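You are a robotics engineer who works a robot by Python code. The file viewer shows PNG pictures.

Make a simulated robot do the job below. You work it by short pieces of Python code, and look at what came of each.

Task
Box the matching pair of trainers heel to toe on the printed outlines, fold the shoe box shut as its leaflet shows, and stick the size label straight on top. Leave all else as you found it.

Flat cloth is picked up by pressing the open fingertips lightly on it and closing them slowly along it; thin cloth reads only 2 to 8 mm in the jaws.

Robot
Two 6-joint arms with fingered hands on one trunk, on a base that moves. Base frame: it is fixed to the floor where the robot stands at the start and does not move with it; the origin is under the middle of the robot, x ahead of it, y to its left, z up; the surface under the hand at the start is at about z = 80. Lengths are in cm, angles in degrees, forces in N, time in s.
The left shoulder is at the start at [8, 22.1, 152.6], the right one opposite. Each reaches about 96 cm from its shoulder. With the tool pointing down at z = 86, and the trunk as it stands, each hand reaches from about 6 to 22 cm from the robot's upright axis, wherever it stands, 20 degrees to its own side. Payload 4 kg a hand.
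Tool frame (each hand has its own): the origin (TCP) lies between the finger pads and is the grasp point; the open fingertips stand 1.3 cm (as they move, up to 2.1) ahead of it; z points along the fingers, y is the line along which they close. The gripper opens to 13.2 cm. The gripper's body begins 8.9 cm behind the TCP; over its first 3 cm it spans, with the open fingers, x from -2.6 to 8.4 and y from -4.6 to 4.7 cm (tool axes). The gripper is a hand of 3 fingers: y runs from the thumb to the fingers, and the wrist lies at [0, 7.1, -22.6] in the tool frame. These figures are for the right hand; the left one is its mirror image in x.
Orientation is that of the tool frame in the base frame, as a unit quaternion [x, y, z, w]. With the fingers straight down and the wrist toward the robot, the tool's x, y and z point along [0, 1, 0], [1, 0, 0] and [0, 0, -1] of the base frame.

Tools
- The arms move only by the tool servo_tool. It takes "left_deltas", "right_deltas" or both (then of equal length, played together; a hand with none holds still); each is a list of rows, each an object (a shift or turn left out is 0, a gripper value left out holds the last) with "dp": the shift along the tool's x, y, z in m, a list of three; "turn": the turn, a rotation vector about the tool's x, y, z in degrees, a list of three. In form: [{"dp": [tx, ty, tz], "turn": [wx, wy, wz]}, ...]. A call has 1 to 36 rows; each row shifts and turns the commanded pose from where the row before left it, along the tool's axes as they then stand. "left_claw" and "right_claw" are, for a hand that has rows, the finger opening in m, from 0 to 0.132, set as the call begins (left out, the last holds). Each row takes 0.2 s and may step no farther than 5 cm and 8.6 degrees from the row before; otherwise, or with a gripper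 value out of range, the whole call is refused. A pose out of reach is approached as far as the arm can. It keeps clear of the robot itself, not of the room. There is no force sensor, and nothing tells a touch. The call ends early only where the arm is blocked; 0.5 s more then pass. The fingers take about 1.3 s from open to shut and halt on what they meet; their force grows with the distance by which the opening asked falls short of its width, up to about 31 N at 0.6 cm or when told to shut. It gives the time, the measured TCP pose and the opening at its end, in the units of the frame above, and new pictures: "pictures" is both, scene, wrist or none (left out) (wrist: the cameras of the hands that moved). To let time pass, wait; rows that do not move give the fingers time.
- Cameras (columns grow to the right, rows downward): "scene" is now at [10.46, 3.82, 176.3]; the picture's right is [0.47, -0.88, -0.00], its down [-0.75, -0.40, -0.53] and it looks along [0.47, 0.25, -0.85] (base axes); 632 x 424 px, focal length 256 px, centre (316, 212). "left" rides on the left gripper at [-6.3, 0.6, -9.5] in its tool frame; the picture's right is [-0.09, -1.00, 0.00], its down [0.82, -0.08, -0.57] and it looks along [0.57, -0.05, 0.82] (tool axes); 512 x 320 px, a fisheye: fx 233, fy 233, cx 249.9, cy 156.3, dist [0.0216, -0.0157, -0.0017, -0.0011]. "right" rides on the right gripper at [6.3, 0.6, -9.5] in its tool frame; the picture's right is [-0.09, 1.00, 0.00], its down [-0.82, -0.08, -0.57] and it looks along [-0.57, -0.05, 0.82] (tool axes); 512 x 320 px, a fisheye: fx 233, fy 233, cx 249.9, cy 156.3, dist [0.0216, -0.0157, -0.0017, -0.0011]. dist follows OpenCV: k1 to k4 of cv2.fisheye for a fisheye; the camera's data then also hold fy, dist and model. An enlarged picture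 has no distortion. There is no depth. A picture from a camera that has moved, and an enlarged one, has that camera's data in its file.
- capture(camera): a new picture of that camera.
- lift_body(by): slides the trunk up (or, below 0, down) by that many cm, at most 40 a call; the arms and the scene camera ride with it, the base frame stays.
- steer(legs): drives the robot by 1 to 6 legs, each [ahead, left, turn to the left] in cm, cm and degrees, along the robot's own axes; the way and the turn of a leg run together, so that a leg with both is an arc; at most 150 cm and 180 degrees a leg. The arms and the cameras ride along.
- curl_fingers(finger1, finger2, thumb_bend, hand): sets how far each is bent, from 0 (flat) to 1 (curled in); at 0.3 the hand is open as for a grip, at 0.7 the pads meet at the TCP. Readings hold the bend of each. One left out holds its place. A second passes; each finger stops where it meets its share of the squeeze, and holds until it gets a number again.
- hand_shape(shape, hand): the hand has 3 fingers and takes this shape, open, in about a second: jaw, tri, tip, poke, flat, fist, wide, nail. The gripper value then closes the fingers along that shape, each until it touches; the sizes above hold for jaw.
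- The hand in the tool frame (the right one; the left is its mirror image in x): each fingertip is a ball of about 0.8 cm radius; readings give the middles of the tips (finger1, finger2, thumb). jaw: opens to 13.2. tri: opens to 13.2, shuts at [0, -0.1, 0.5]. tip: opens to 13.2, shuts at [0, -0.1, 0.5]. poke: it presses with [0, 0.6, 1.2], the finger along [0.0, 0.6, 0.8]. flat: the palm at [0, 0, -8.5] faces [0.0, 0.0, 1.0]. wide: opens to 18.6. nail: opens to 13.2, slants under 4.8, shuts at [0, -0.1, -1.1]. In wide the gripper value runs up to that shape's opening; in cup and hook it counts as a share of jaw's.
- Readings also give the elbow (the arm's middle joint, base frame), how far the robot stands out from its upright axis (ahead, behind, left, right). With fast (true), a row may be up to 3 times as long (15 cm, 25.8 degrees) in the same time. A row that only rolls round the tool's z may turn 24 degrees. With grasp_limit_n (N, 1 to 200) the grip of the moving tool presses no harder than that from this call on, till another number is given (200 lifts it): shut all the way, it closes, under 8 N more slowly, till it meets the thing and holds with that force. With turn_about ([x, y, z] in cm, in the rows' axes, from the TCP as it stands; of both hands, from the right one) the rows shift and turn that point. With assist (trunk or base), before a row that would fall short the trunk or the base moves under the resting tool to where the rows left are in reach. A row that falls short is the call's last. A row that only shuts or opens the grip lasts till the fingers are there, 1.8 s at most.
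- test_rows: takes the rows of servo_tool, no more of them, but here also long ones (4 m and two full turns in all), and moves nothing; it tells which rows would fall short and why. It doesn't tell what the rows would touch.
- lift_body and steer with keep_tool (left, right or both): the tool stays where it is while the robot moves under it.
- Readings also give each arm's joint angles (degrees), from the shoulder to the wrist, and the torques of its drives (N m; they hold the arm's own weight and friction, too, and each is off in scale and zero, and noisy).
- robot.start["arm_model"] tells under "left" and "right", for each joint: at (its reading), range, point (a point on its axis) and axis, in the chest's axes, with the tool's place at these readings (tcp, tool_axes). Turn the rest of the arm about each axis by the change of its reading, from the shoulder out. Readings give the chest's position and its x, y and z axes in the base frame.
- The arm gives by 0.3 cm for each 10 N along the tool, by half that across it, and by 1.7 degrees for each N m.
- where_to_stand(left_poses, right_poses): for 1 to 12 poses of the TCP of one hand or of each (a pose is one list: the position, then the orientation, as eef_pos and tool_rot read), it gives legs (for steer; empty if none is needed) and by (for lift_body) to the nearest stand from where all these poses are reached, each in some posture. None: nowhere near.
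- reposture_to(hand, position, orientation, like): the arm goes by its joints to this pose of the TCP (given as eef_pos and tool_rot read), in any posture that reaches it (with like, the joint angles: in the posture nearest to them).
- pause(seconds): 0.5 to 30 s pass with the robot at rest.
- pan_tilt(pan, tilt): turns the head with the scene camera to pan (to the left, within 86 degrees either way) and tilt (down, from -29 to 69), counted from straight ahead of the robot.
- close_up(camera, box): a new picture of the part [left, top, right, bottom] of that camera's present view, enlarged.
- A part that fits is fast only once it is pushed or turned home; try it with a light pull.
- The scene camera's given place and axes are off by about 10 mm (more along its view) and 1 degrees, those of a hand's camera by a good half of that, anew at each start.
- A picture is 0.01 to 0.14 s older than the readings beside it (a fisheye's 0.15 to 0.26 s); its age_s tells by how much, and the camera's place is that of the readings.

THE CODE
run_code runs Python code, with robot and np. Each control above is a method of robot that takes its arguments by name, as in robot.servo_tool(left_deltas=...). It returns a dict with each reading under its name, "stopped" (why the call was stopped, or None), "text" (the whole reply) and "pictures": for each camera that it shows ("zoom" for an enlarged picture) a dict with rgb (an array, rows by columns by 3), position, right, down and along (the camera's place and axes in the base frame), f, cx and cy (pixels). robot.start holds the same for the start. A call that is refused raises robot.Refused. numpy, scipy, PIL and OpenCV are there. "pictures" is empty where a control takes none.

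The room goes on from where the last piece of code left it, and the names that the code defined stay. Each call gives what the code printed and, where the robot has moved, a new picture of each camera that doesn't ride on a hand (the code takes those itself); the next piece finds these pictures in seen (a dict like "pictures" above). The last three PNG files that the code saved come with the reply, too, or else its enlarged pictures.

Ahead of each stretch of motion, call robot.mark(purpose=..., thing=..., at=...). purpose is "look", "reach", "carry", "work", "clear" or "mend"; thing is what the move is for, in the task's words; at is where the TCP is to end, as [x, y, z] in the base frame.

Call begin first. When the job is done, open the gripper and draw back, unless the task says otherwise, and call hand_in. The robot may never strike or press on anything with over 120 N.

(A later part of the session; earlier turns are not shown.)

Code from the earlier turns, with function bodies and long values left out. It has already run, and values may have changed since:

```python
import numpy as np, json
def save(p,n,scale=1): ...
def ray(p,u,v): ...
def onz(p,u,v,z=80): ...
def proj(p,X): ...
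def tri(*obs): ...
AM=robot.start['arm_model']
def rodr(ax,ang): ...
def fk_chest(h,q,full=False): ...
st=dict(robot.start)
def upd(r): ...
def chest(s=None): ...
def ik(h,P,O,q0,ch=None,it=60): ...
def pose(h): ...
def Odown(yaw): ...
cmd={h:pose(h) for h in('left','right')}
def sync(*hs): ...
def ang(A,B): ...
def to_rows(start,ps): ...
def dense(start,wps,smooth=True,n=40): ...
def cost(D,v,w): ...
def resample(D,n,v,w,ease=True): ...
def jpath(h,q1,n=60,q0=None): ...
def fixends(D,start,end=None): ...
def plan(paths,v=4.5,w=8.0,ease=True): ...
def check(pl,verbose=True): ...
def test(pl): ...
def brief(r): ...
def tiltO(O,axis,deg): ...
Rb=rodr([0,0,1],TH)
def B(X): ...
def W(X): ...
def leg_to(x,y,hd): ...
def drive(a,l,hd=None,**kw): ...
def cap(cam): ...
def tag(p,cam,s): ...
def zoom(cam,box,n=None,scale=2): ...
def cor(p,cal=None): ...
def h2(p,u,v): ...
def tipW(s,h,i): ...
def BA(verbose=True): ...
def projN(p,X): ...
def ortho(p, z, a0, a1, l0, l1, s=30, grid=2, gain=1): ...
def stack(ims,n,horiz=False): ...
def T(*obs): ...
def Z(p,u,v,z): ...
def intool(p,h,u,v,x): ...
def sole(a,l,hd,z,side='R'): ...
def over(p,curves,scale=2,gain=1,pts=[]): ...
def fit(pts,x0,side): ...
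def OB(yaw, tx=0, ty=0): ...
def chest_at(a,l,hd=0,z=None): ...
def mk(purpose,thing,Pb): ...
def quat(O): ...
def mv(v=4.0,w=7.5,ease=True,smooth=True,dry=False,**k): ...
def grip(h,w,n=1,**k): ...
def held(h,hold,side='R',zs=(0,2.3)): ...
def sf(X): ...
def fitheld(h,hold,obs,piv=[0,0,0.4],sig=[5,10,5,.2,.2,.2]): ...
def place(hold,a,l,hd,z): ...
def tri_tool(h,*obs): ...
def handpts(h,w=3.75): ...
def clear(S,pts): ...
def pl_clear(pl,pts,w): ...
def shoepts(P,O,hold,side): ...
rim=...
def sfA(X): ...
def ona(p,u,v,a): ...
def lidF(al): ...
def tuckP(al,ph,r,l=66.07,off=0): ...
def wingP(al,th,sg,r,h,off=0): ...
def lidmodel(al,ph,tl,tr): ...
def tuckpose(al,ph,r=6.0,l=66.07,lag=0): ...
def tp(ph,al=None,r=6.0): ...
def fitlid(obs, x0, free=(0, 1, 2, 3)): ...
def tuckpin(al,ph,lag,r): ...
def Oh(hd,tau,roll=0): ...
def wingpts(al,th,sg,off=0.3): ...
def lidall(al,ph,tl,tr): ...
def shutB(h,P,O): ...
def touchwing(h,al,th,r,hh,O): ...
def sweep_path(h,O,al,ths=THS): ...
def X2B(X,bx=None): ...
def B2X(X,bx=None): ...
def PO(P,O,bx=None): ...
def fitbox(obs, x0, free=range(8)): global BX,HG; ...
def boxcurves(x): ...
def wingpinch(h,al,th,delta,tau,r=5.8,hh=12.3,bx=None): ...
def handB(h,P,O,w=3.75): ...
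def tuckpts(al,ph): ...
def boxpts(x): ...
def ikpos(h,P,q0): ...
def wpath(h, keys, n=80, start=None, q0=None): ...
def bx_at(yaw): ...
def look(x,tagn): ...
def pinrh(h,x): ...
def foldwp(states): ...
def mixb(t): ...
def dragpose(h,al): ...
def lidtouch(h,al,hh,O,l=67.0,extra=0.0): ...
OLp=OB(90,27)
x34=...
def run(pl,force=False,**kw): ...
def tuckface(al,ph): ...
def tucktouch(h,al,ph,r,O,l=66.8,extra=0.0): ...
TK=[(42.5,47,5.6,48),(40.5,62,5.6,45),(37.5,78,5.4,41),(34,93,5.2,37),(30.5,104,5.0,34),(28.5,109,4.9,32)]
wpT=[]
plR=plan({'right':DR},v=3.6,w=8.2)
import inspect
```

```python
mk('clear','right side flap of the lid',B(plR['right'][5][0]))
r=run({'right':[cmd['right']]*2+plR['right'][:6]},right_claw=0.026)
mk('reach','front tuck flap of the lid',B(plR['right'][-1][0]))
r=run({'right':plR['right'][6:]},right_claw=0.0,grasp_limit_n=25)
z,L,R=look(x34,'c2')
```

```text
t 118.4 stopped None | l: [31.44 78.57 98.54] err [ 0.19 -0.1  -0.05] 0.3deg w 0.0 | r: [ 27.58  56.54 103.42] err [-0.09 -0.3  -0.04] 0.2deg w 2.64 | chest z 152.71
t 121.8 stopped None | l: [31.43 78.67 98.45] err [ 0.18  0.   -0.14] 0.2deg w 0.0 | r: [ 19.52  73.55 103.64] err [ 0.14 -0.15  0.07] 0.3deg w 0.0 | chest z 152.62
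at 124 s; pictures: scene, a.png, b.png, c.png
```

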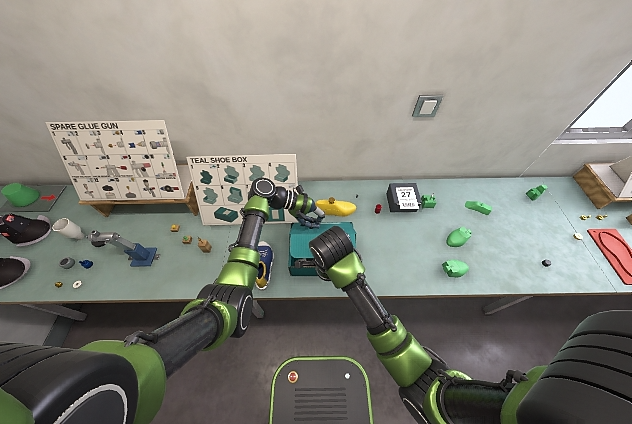

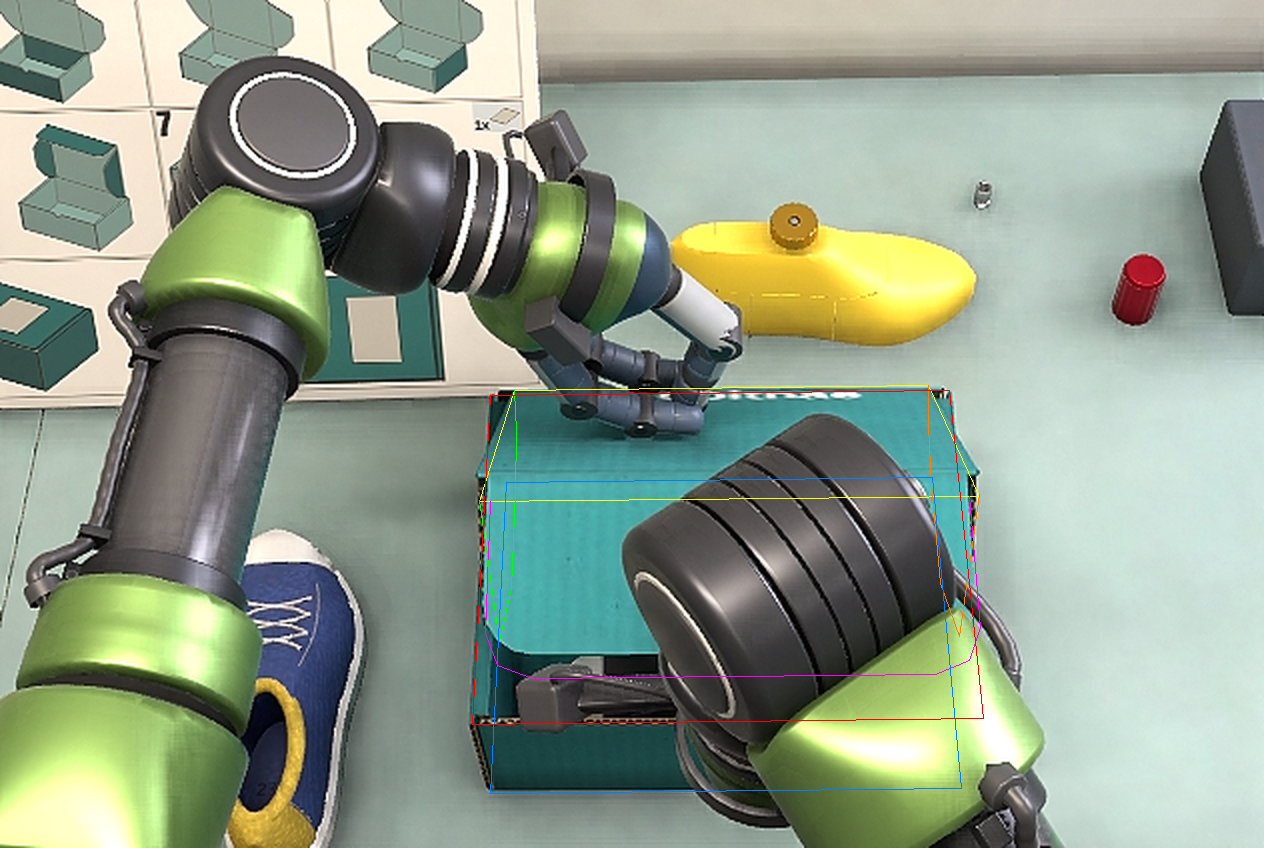

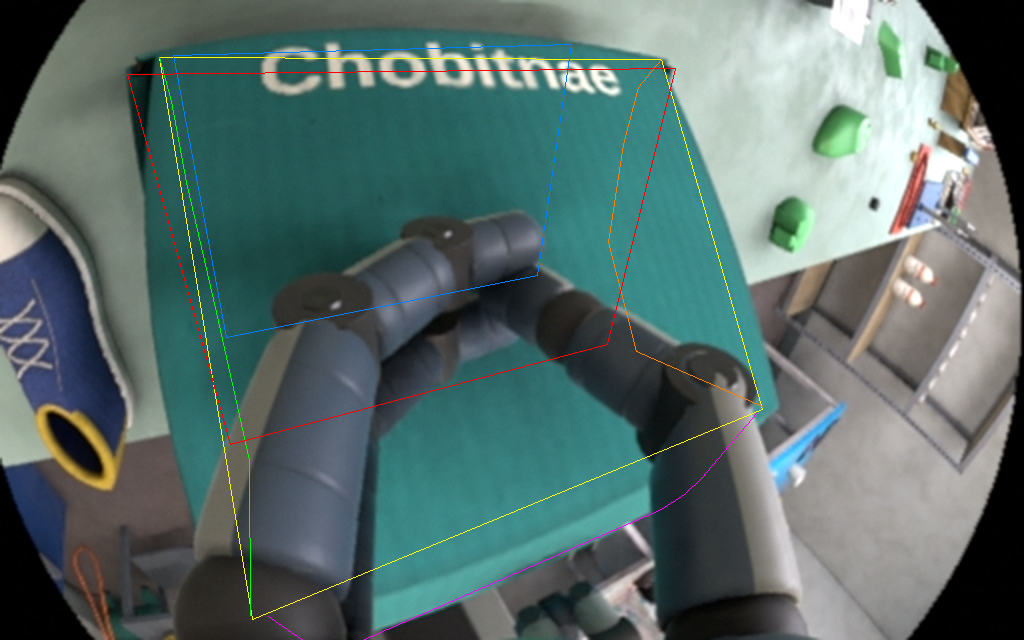

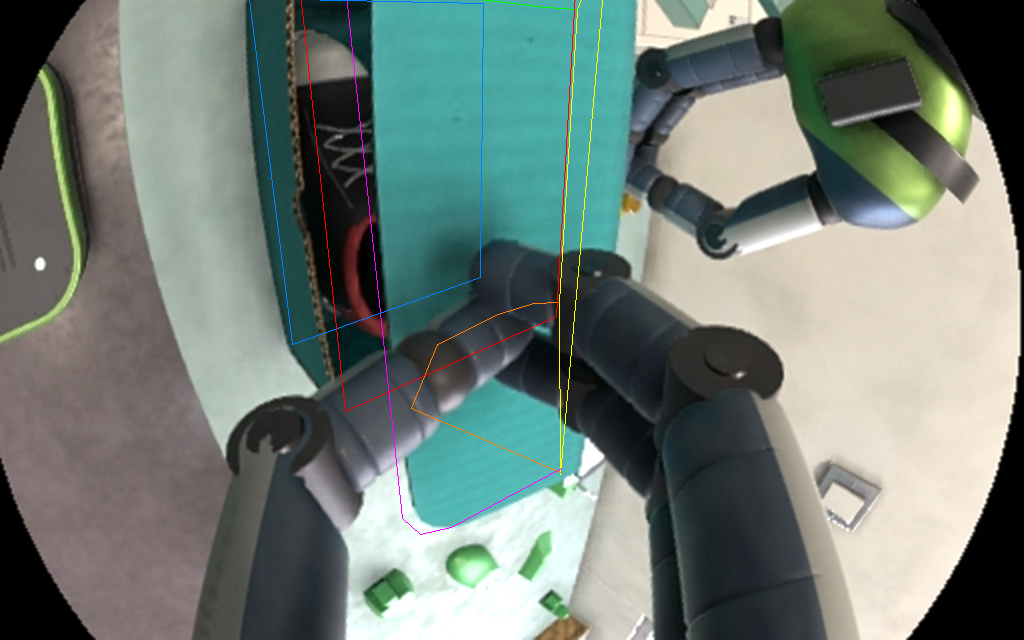

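```python
TKa=np.array(TK,float)
def tstate(s):
    return [np.interp(s,np.arange(len(TKa)),TKa[:,j]) for j in range(4)]
def trows(ss):
    pr=[];plf=[]
    for s in ss:
        al,ph,r_,tau=tstate(s); O=Oh(8,tau)
        P,_=tucktouch('right',al,ph,r_,O); pr.append((W(P),O))
        plf.append((W(lidtouch('left',al,10.5,OLp,l=68)),OLp))
    return {'left':plf,'right':pr}
print(np.round(wpT[0][1]-Oh(8,48),3))
pl=trows([0.0,0.4,0.85,1.3,1.75,2.2,2.6,2.9,3.0])
for h in pl: print(h,[np.round(B(p),2).tolist() for p,o in pl[h]])
mk('work','front tuck flap of the lid',B(pl['right'][-1][0]))
r=run(pl)
xx=x34.copy(); xx[3]=34; xx[4]=93
z,L,R=look(xx,'c3')
```

```text
[[0. 0. 0.]
 [0. 0. 0.]
 [0. 0. 0.]]
left [[53.49, 65.43, 98.37], [53.37, 65.44, 98.27], [53.22, 65.44, 98.16], [53.04, 65.44, 98.02], [52.83, 65.44, 97.84], [52.62, 65.44, 97.65], [52.41, 65.44, 97.46], [52.26, 65.44, 97.31], [52.21, 65.44, 97.26]]
right [[40.89, 64.31, 102.67], [40.66, 64.31, 101.7], [40.49, 64.32, 100.77], [40.42, 64.32, 99.74], [40.45, 64.32, 98.69], [40.56, 64.31, 97.68], [40.69, 64.31, 96.82], [40.87, 64.31, 96.18], [40.93, 64.31, 95.97]]
t 127.0 stopped None | l: [29.97 78.22 97.21] err [ 0.14 -0.01 -0.05] 0.2deg w 0.0 | r: [19.31 73.66 95.95] err [-0.12 -0.06 -0.02] 0.3deg w 0.0 | chest z 152.59
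at 129 s; pictures: scene, a.png, b.png, c.png
```

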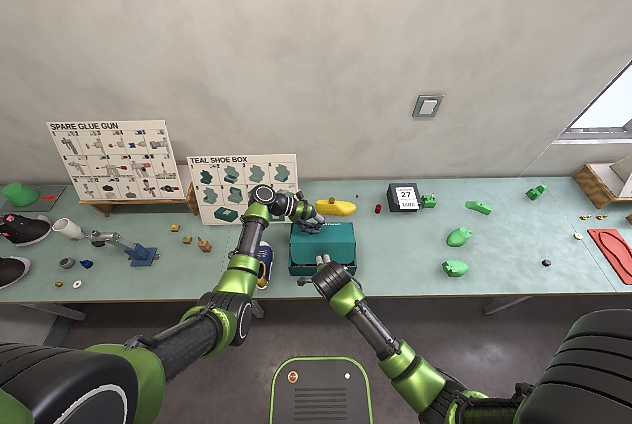

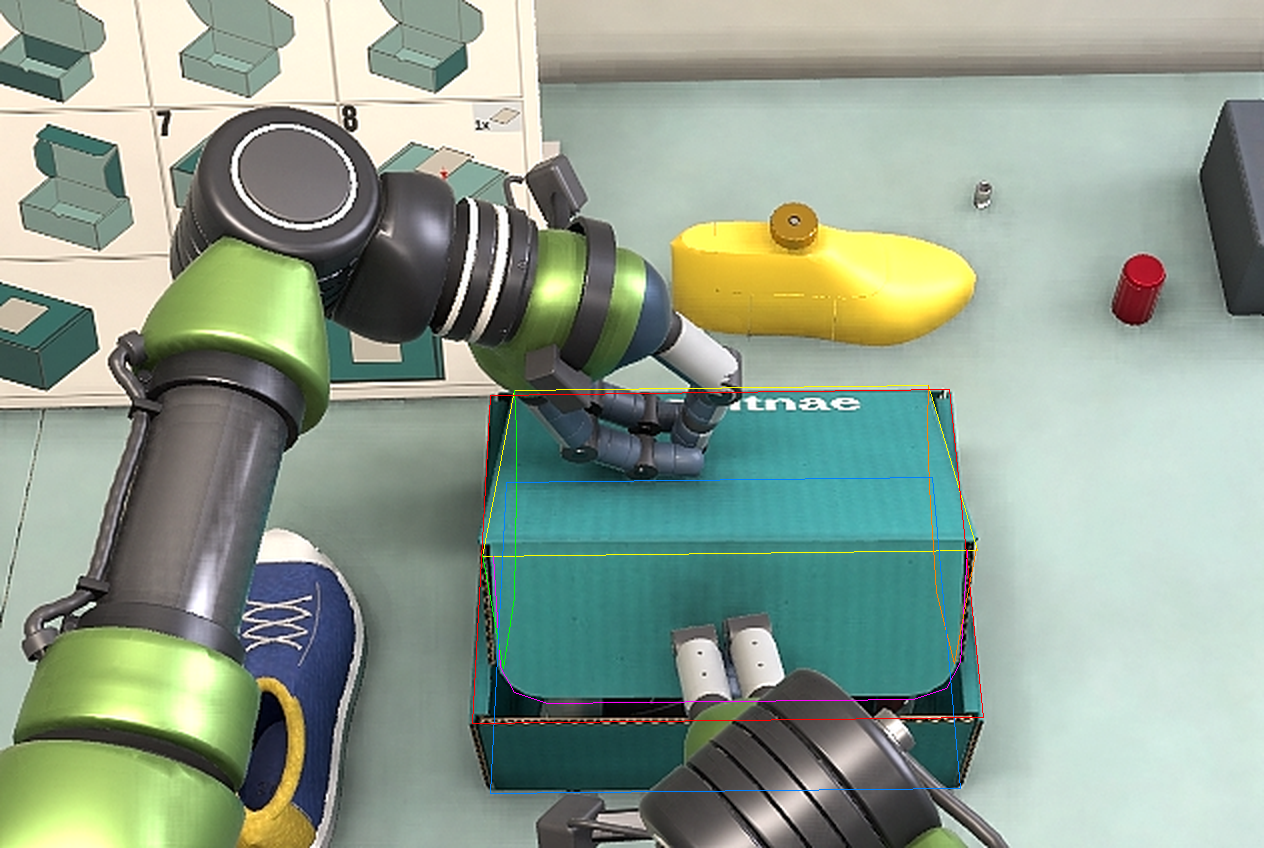

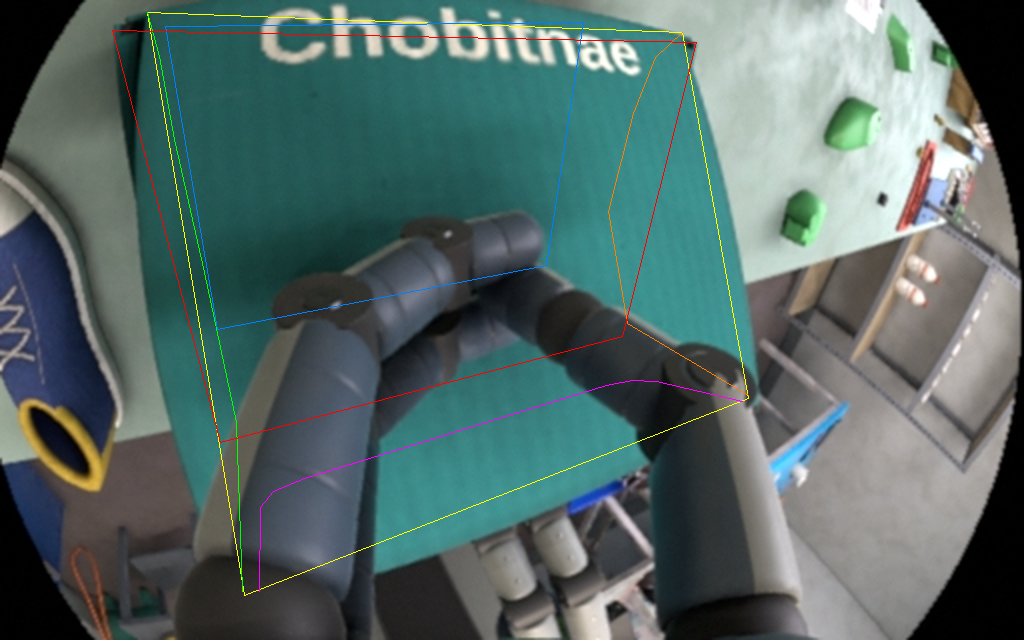

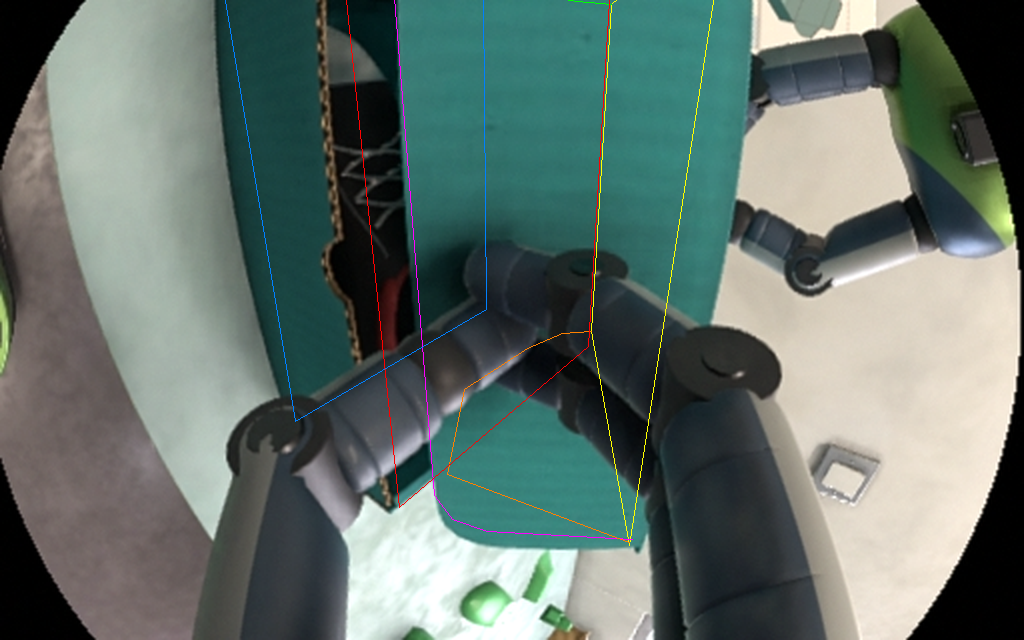

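```python
TKa=np.array(TK+[(26,109,4.8,31),(23.5,109,4.6,30),(21.5,109,4.4,30)],float)
pl=trows([3.25,3.65,4.1,4.7,5.3,5.7,5.8])
for h in pl: print(h,[np.round(B(p),2).tolist() for p,o in pl[h]])
for s in (5,6,7,8):
    q=trows([s]); P,O=q['right'][0]
    S=shutB('right',B(P),Rb.T@O) if False else None
    print(s,np.round(B(P),2))
```

```text
left [[52.09, 65.44, 97.14], [51.9, 65.44, 96.93], [51.71, 65.45, 96.72], [51.56, 65.45, 96.53], [51.39, 65.45, 96.32], [51.27, 65.45, 96.16], [51.24, 65.45, 96.12]]
right [[41.0, 64.31, 95.57], [41.2, 64.31, 94.91], [41.43, 64.31, 94.29], [41.53, 64.31, 93.83], [41.57, 64.31, 93.4], [41.51, 64.31, 93.12], [41.5, 64.31, 93.05]]
5 [41.62 64.31 93.61]
6 [41.47 64.31 92.91]
7 [41.36 64.31 92.31]
8 [41.29 64.31 91.87]
at 129 s; pictures: none, as the robot has not moved
```

```python
rimB=X2B(rim,x34[:3])
for s in (5,6,7,8):
    q=trows([s]); P,O=q['right'][0]
    print(s,clear(shutB('right',B(P),O),rimB))
mk('work','front tuck flap of the lid',B(pl['right'][-1][0]))
r=run(pl)
xx=x34.copy(); xx[3]=27.5; xx[4]=107
z,L,R=look(xx,'c4')
```

```text
5 (2.47, 20)
6 (1.82, 19)
7 (1.24, 19)
8 (0.83, 19)
t 131.5 stopped None | l: [28.92 77.89 96.14] err [ 0.02 -0.04  0.02] 0.2deg w 0.0 | r: [19.86 73.79 93.14] err [-0.11 -0.1   0.09] 0.2deg w 0.0 | chest z 152.59
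at 133 s; pictures: scene, a.png, b.png, c.png
```

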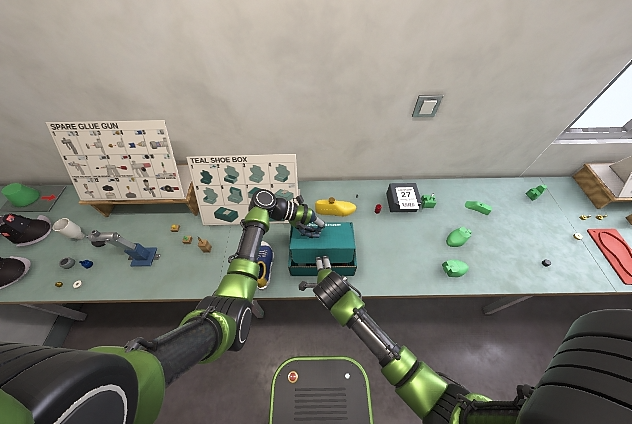

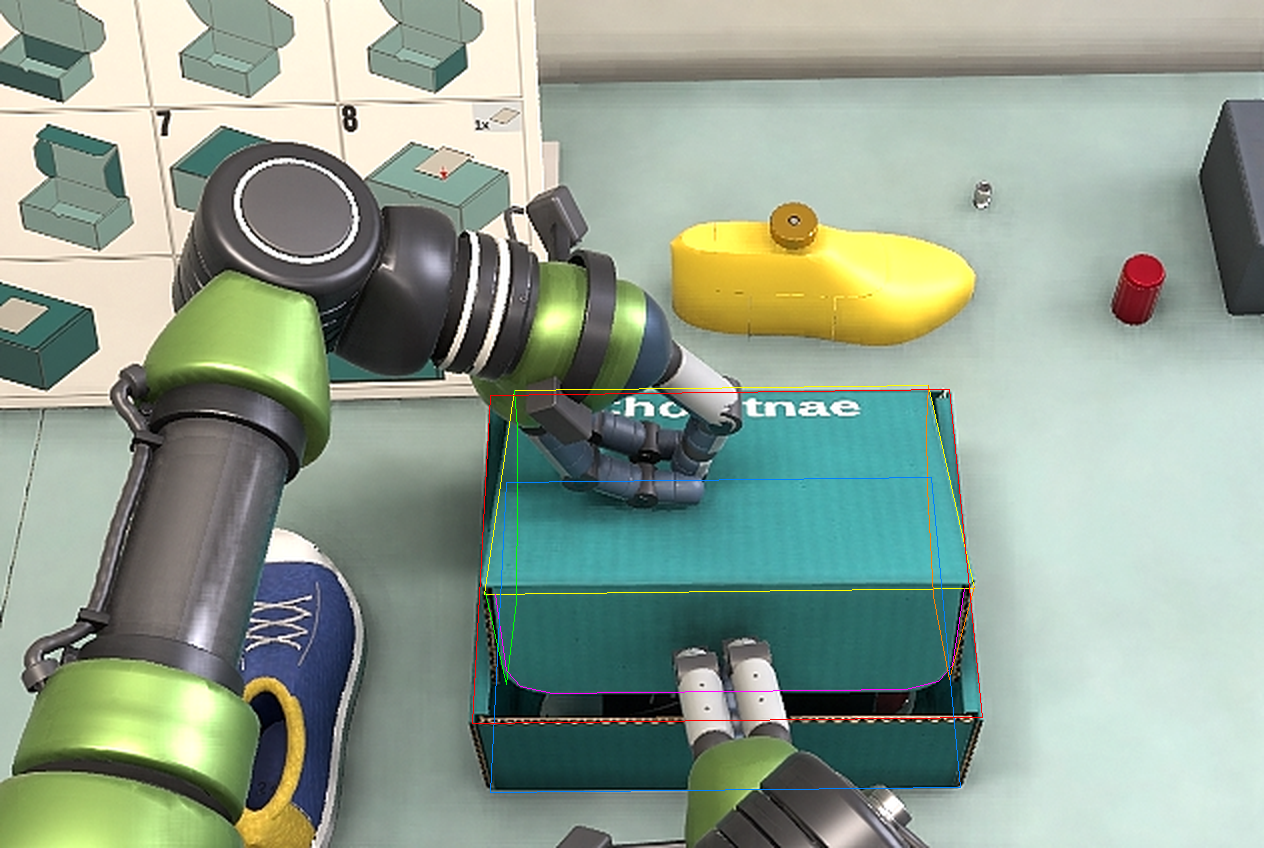

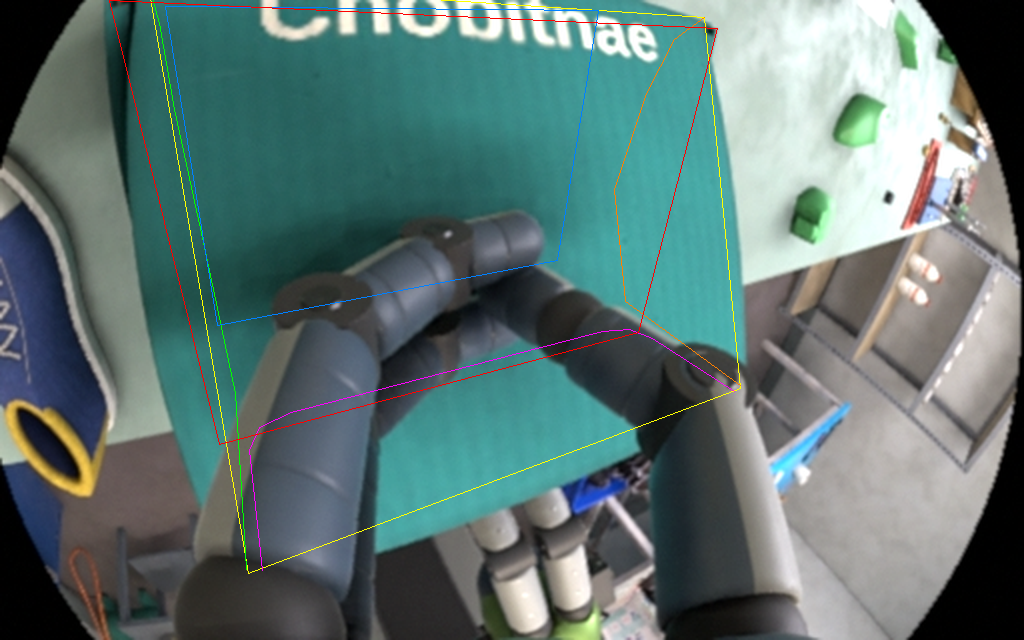

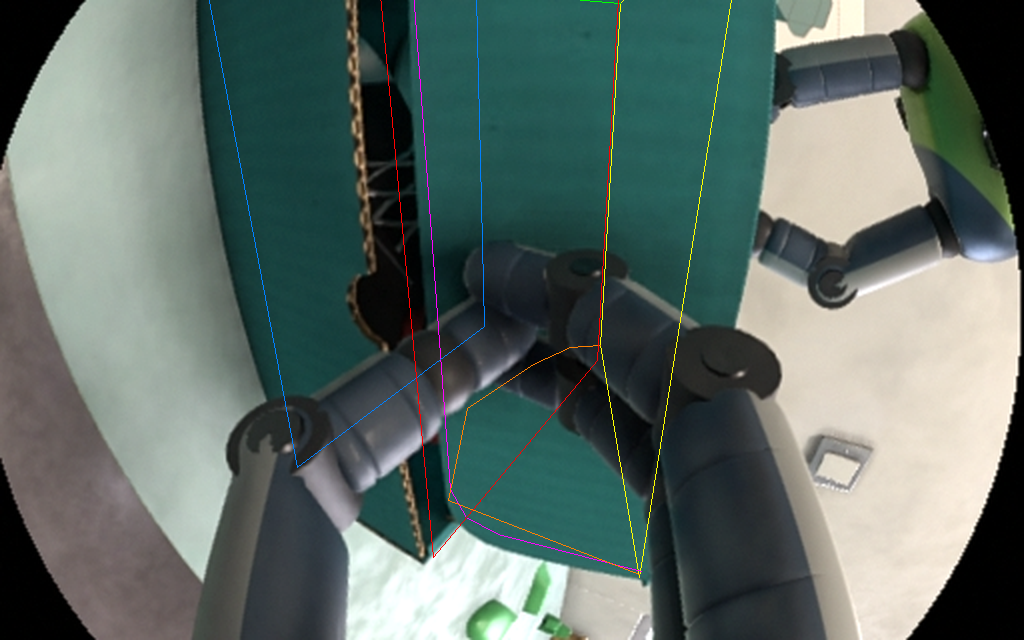

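```python
pl=trows([6.1,6.6,7.2,7.7,8.0])
mk('work','front tuck flap of the lid',B(pl['right'][-1][0]))
r=run(pl)
xx=x34.copy(); xx[3]=22.3; xx[4]=108
z,L,R=look(xx,'c5')
```

```text
t 136.1 stopped None | l: [28.43 77.78 95.42] err [0.07 0.01 0.15] 0.2deg w 0.0 | r: [19.64 73.66 91.91] err [-0.13 -0.16  0.04] 0.1deg w 0.0 | chest z 152.59
at 138 s; pictures: scene, a.png, b.png, c.png
```

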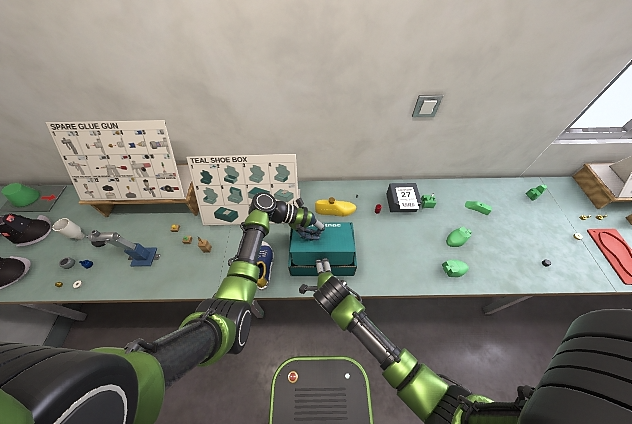

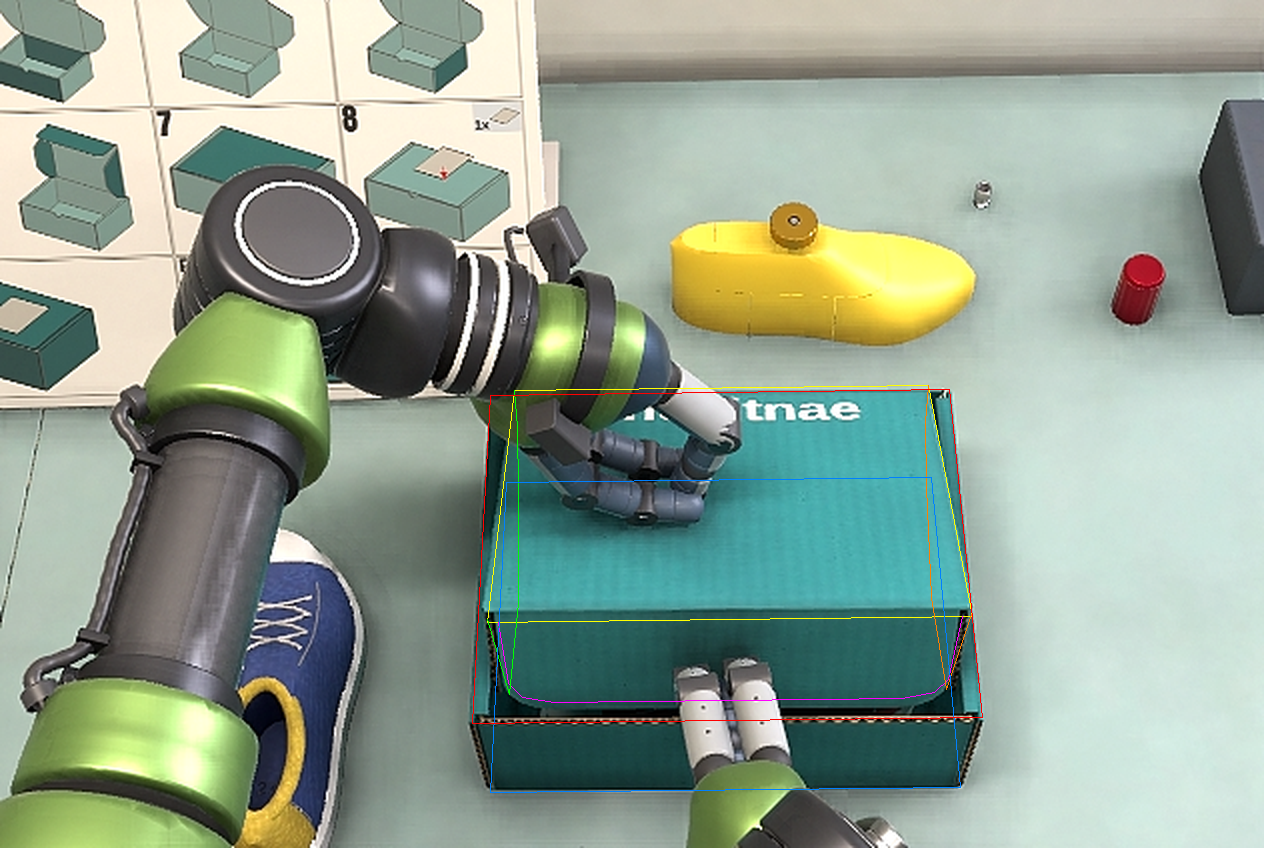

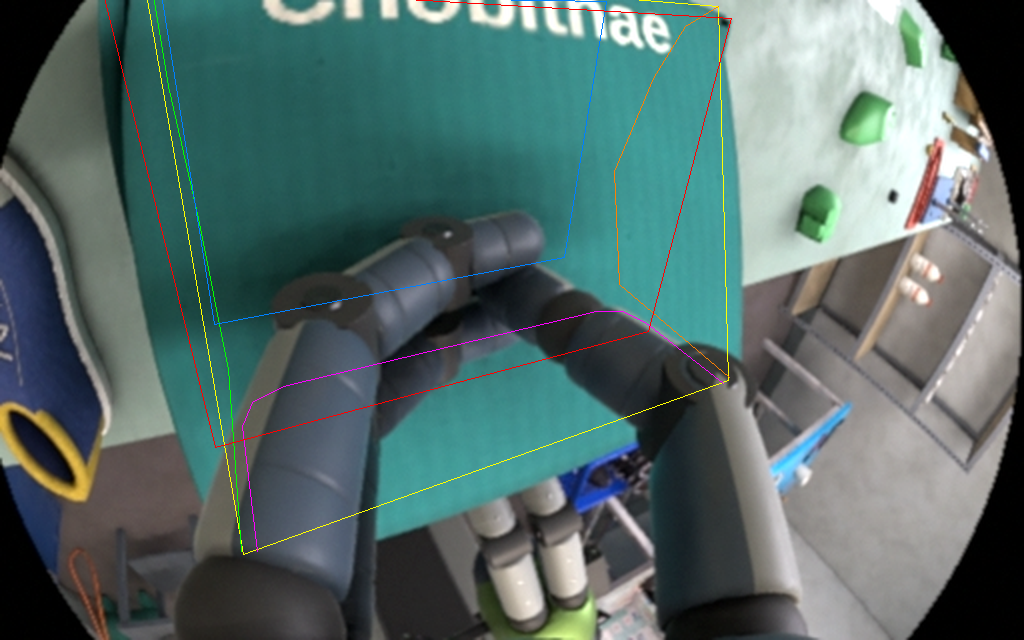

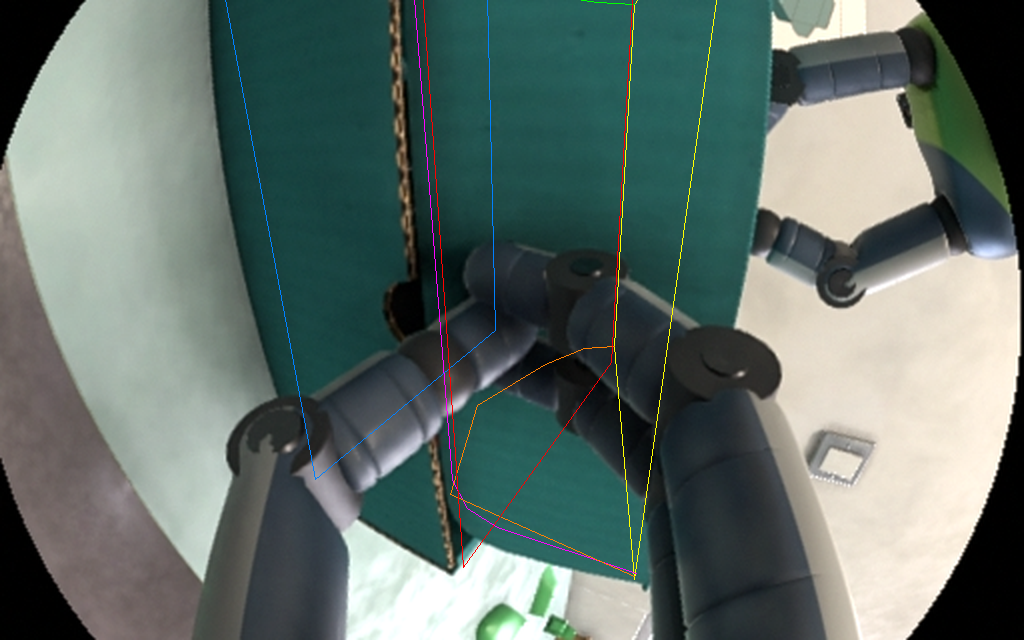

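```python
zl=zoom('scene',[365,170,455,230],'zl.png')
zb=zoom('scene',[275,240,375,284],'zb.png')
print(st['right_joints'] if 'right_joints' in st else st.keys())
```

```text
dict_keys(['stopped', 'text', 'clock', 'left_eef_pos', 'left_tool_rot', 'left_gripper_width', 'left_shape', 'left_bend', 'left_fingertips', 'left_joint angles', 'left_joint torques', 'left_elbow', 'right_eef_pos', 'right_tool_rot', 'right_gripper_width', 'right_shape', 'right_bend', 'right_fingertips', 'right_joint angles', 'right_joint torques', 'right_elbow', 'trunk travel left (down, up)', 'robot x, y, heading', 'stands out', 'chest position', 'chest axes', 'head pan, tilt', 'pictures', 'arm_model', "left joints allow a turn about the tool's z of", "right joints allow a turn about the tool's z of", 'left hand out of reach, approached as far as the arm can'])
at 141 s; pictures: zl.png, zb.png
```

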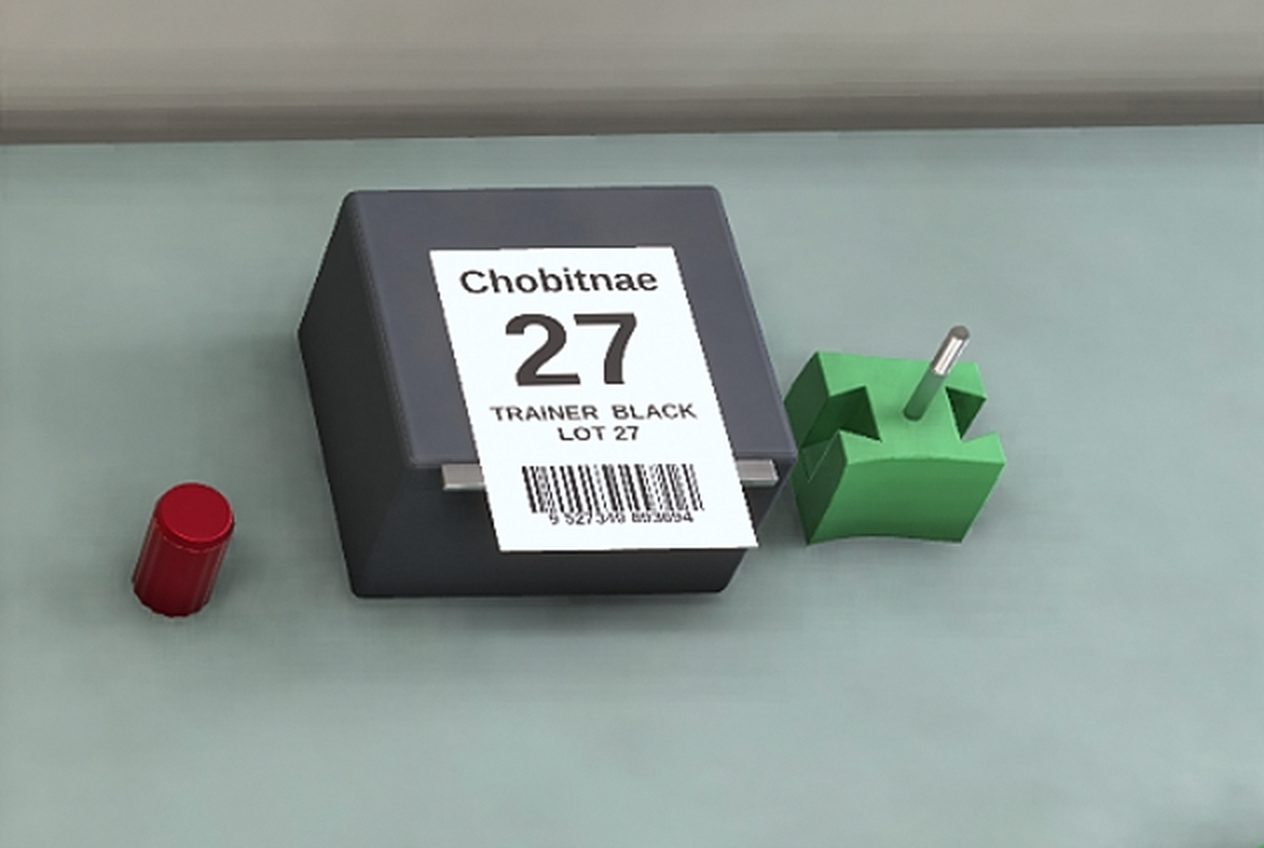

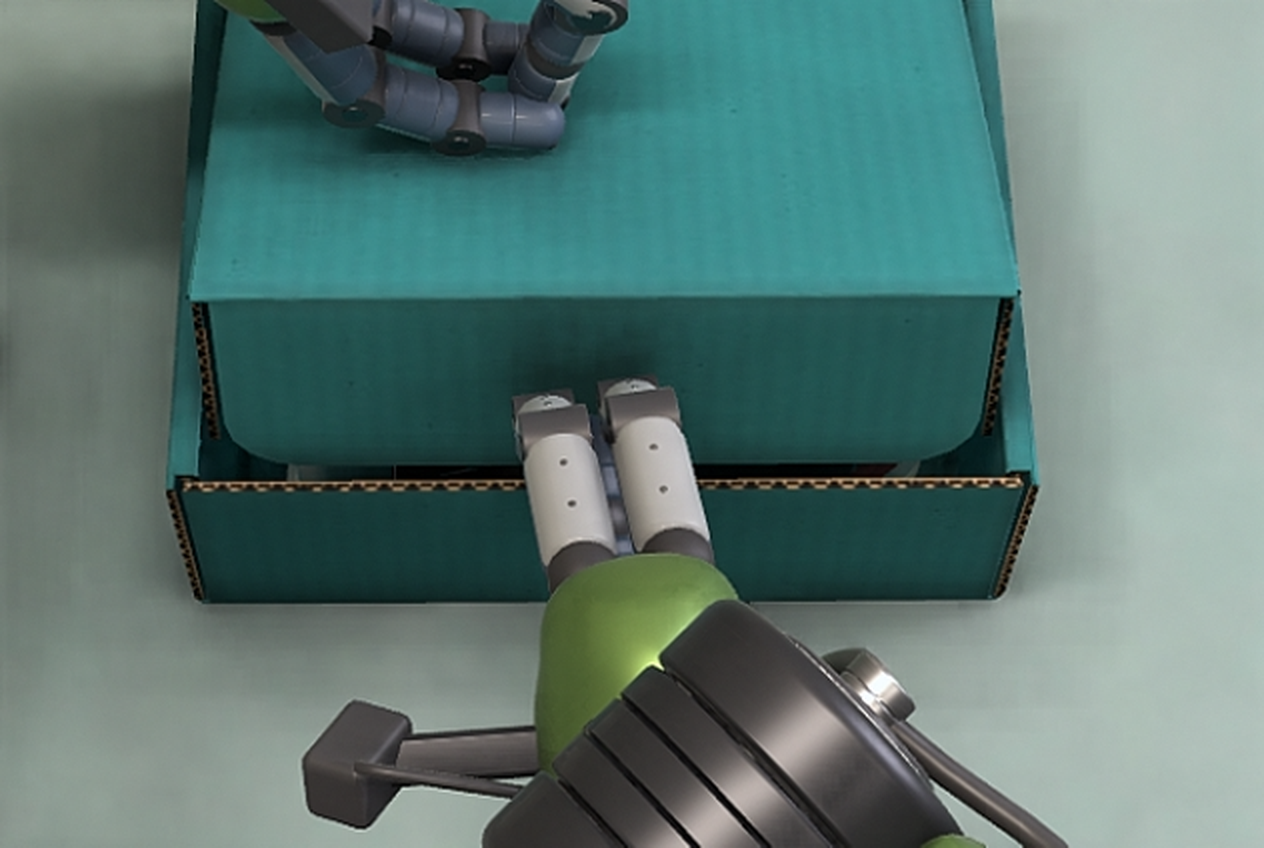

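```python
S=shutB('right',[0,0,0],Rb)   # tool axes = bench axes
np.set_printoptions(suppress=True,linewidth=150)
print(np.round(S[:27],2))
print(st['right_joint angles'], st['right_fingertips'], st['right_bend'], st['trunk travel left (down, up)'])
print(np.array(AM['right']['range']))
for hd in (0,-10,-20):
  for tau in (0,10,20,30,40):
    q,e=ik('right',W([68,26.6,88]),Oh(hd,tau),st['right_joint angles'],it=200); print(hd,tau,round(e,2),q.round())
for tau in (10,20,30,40,50):
    q,e=ik('right',W([46,63.5,92]),Oh(0,tau),st['right_joint angles'],it=200); print('lid',tau,round(e,2),q.round())
for u,v in [(430,251),(672,247),(759,546),(499,550)]: print(np.round(Z(zl,*h2(zl,u,v)[1:],88.0),2))
```

```text
[[ 1.2   0.23  0.33  0.8 ]
 [ 1.2   1.03 -0.24  0.79]
 [ 1.2   1.86 -0.93  0.79]
 [ 1.2   2.67 -1.6   0.78]
 [ 1.2   3.3  -2.67  0.84]
 [ 1.2   3.96 -3.78  0.89]
 [ 1.2   4.6  -4.85  0.95]
 [ 1.2   4.3  -6.32  0.97]
 [ 1.2   4.   -7.83  0.98]
 [-1.2   0.23  0.33  0.8 ]
 [-1.2   1.03 -0.24  0.79]
 [-1.2   1.86 -0.93  0.79]
 [-1.2   2.67 -1.6   0.78]
 [-1.2   3.3  -2.67  0.84]
 [-1.2   3.96 -3.78  0.89]
 [-1.2   4.6  -4.85  0.95]
 [-1.2   4.3  -6.32  0.97]
 [-1.2   4.   -7.83  0.98]
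 [-0.   -0.17  0.05  0.8 ]
 [-0.   -0.91 -0.29  0.79]
 [-0.   -1.68 -1.01  0.79]
 [-0.   -2.42 -1.7   0.78]
 [-0.   -3.21 -2.67  0.83]
 [-0.   -4.03 -3.68  0.87]
 [-0.   -4.83 -4.65  0.92]
 [-0.   -4.39 -6.18  0.98]
 [-0.   -3.94 -7.77  1.04]]
[-40.5, -13.1, 0.0, 99.5, -11.3, -69.6, 35.0] [[1.15, 0.07, 0.45], [-1.13, 0.21, 0.29], [-0.06, 0.02, 0.1]] [0.73, 0.73, 0.71] [-77.9, 6.1]
[[-107.  107.]
 [ -66.  124.]
 [   0.    0.]
 [   2.  147.]
 [-164.  164.]
 [-115.  115.]
 [-172.  172.]]
0 0 1.32 [  21.   30.    0.   17.   89.  -14. -103.]
0 10 0.01 [ 20.  29.   0.  27.  38. -21. -52.]
0 20 0.0 [ 20.  27.   0.  37.  16. -36. -30.]
0 30 0.0 [ 18.  29.   0.  39.   8. -49. -23.]
0 40 0.01 [ 17.  35.   0.  33.   3. -59. -19.]
-10 0 0.74 [  16.   32.    0.   12.  135.   -6. -139.]
-10 10 0.01 [ 16.  25.   0.  32.  12. -18. -16.]
-10 20 0.0 [ 16.  25.   0.  41.   5. -35.  -9.]
-10 30 0.0 [ 15.  28.   0.  41.   2. -49.  -7.]
-10 40 0.0 [ 15.  34.   0.  36.   1. -59.  -6.]
-20 0 0.79 [  11.   32.    0.   12. -123.   -8.  129.]
-20 10 0.01 [ 12.  26.   0.  32. -17. -19.  23.]
-20 20 0.0 [ 12.  25.   0.  40.  -7. -36.  13.]
-20 30 0.0 [ 12.  28.   0.  41.  -4. -49.  10.]
-20 40 0.0 [ 13.  34.   0.  36.  -2. -59.   8.]
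lid 10 0.0 [-43.  -9.   0.  85. -35. -50.  59.]
lid 20 0.0 [-40.  -8.   0.  90. -22. -60.  47.]
lid 30 0.0 [-37.  -6.   0.  93. -13. -71.  39.]
lid 40 0.0 [-34.  -2.   0.  93.  -6. -83.  34.]
lid 50 0.0 [-31.   2.   0.  91.   0. -94.  31.]
[77.88 30.63 88.  ]
[77.86 23.07 88.  ]
[66.48 23.06 88.  ]
[66.5  30.72 88.  ]
at 141 s; pictures: none, as the robot has not moved
```

```python
als=[20.6,19.2,17.5,15.5,13,10.3,7.5,5,2.7,1,0]
pL=[(W(lidtouch('left',a,10.5,OLp,l=68)),OLp) for a in als]
P0=B(cmd['right'][0]); O0=cmd['right'][1]
offs=[(-0.02,0,-0.12),(-0.08,0,-0.28),(-0.35,0,-0.35),(-0.8,0,-0.3),(-1.4,-0.1,-0.1),(-2.1,-0.5,0.3),(-2.7,-1.3,0.8),(-3.1,-2.4,1.3),(-3.3,-3.6,1.7),(-3.4,-4.5,2.0),(-3.4,-4.9,2.1)]
pR=[(W(P0+np.array(o)),O0) for o in offs]
print([clear(shutB('right',B(p),o),rimB)[0] for p,o in pR])
mk('work','lid of the shoe box',B(pL[-1][0]))
r=run({'left':pL,'right':pR})
xx=x34.copy(); xx[3]=0; xx[4]=90
z,L,R=look(xx,'c6'); print(st['left_fingertips'],st['left_bend'])
```

```text
[0.73, 0.61, 0.69, 1.03, 1.4, 2.05, 2.78, 3.42, 3.85, 4.16, 4.24]
t 144.6 stopped None | l: [27.   77.3  91.09] err [ 0.01 -0.04 -0.06] 0.2deg w 0.0 | r: [18.01 68.02 93.92] err [-0.01 -0.1  -0.05] 0.2deg w 0.0 | chest z 152.68
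[[-1.15, 0.09, 0.43], [1.22, 0.06, 0.31], [0.04, -0.03, 0.07]] [0.73, 0.73, 0.73]
at 147 s; pictures: scene, a.png, b.png, c.png
```

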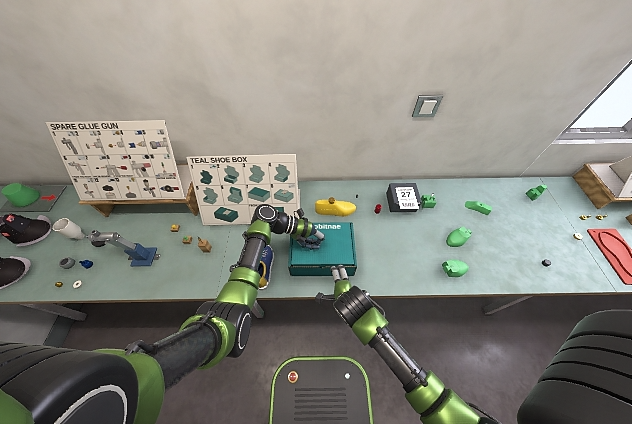

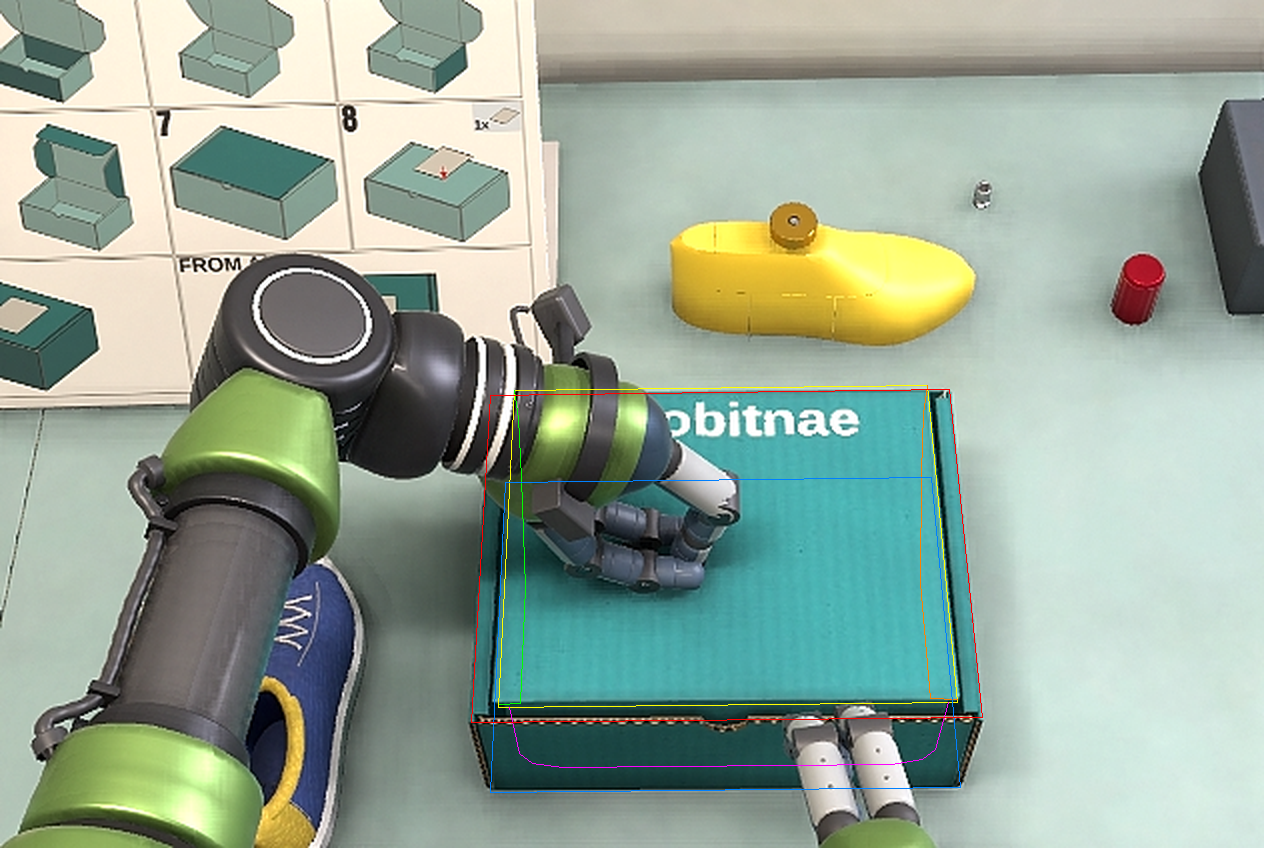

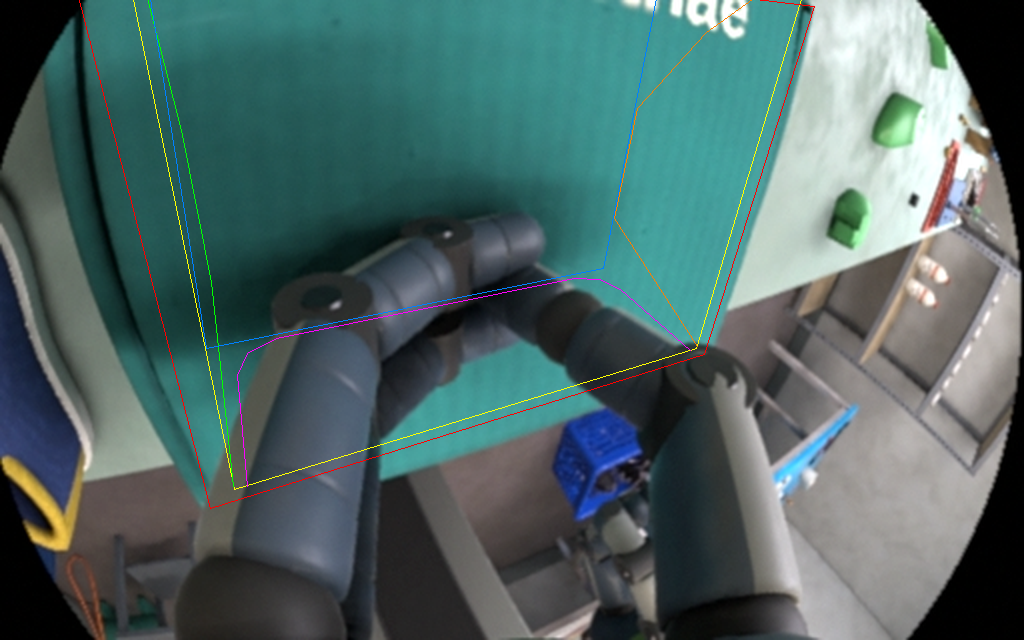

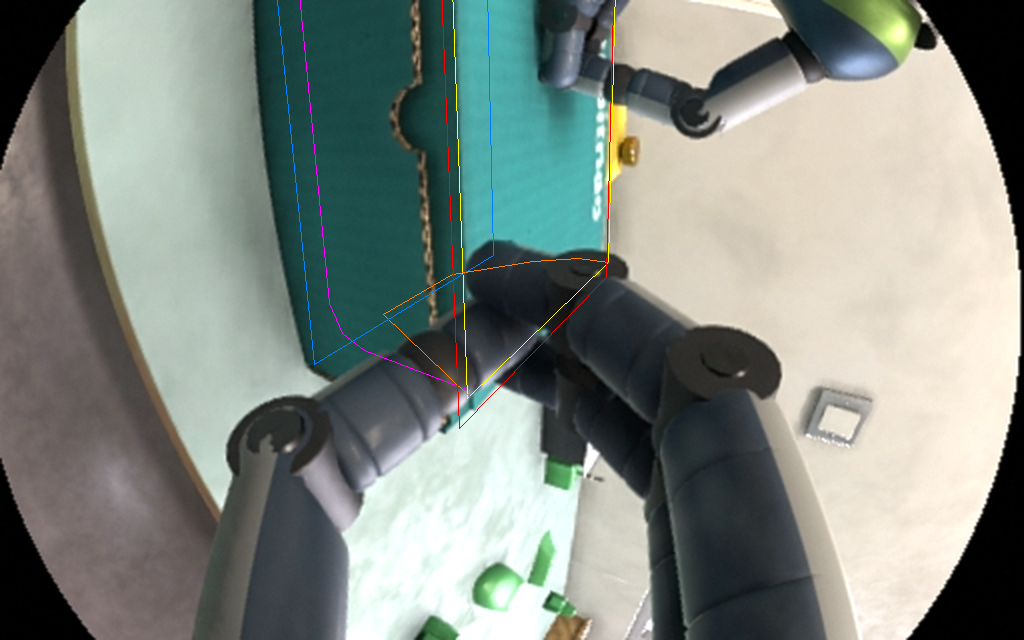

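```python
z1=zoom('right',[170,0,290,120],'z1.png')
z2=zoom('scene',[280,240,370,284],'z2.png')
z3=zoom('right',[190,170,270,250],'z3.png')
```

```text
at 151 s; pictures: z1.png, z2.png, z3.png
```

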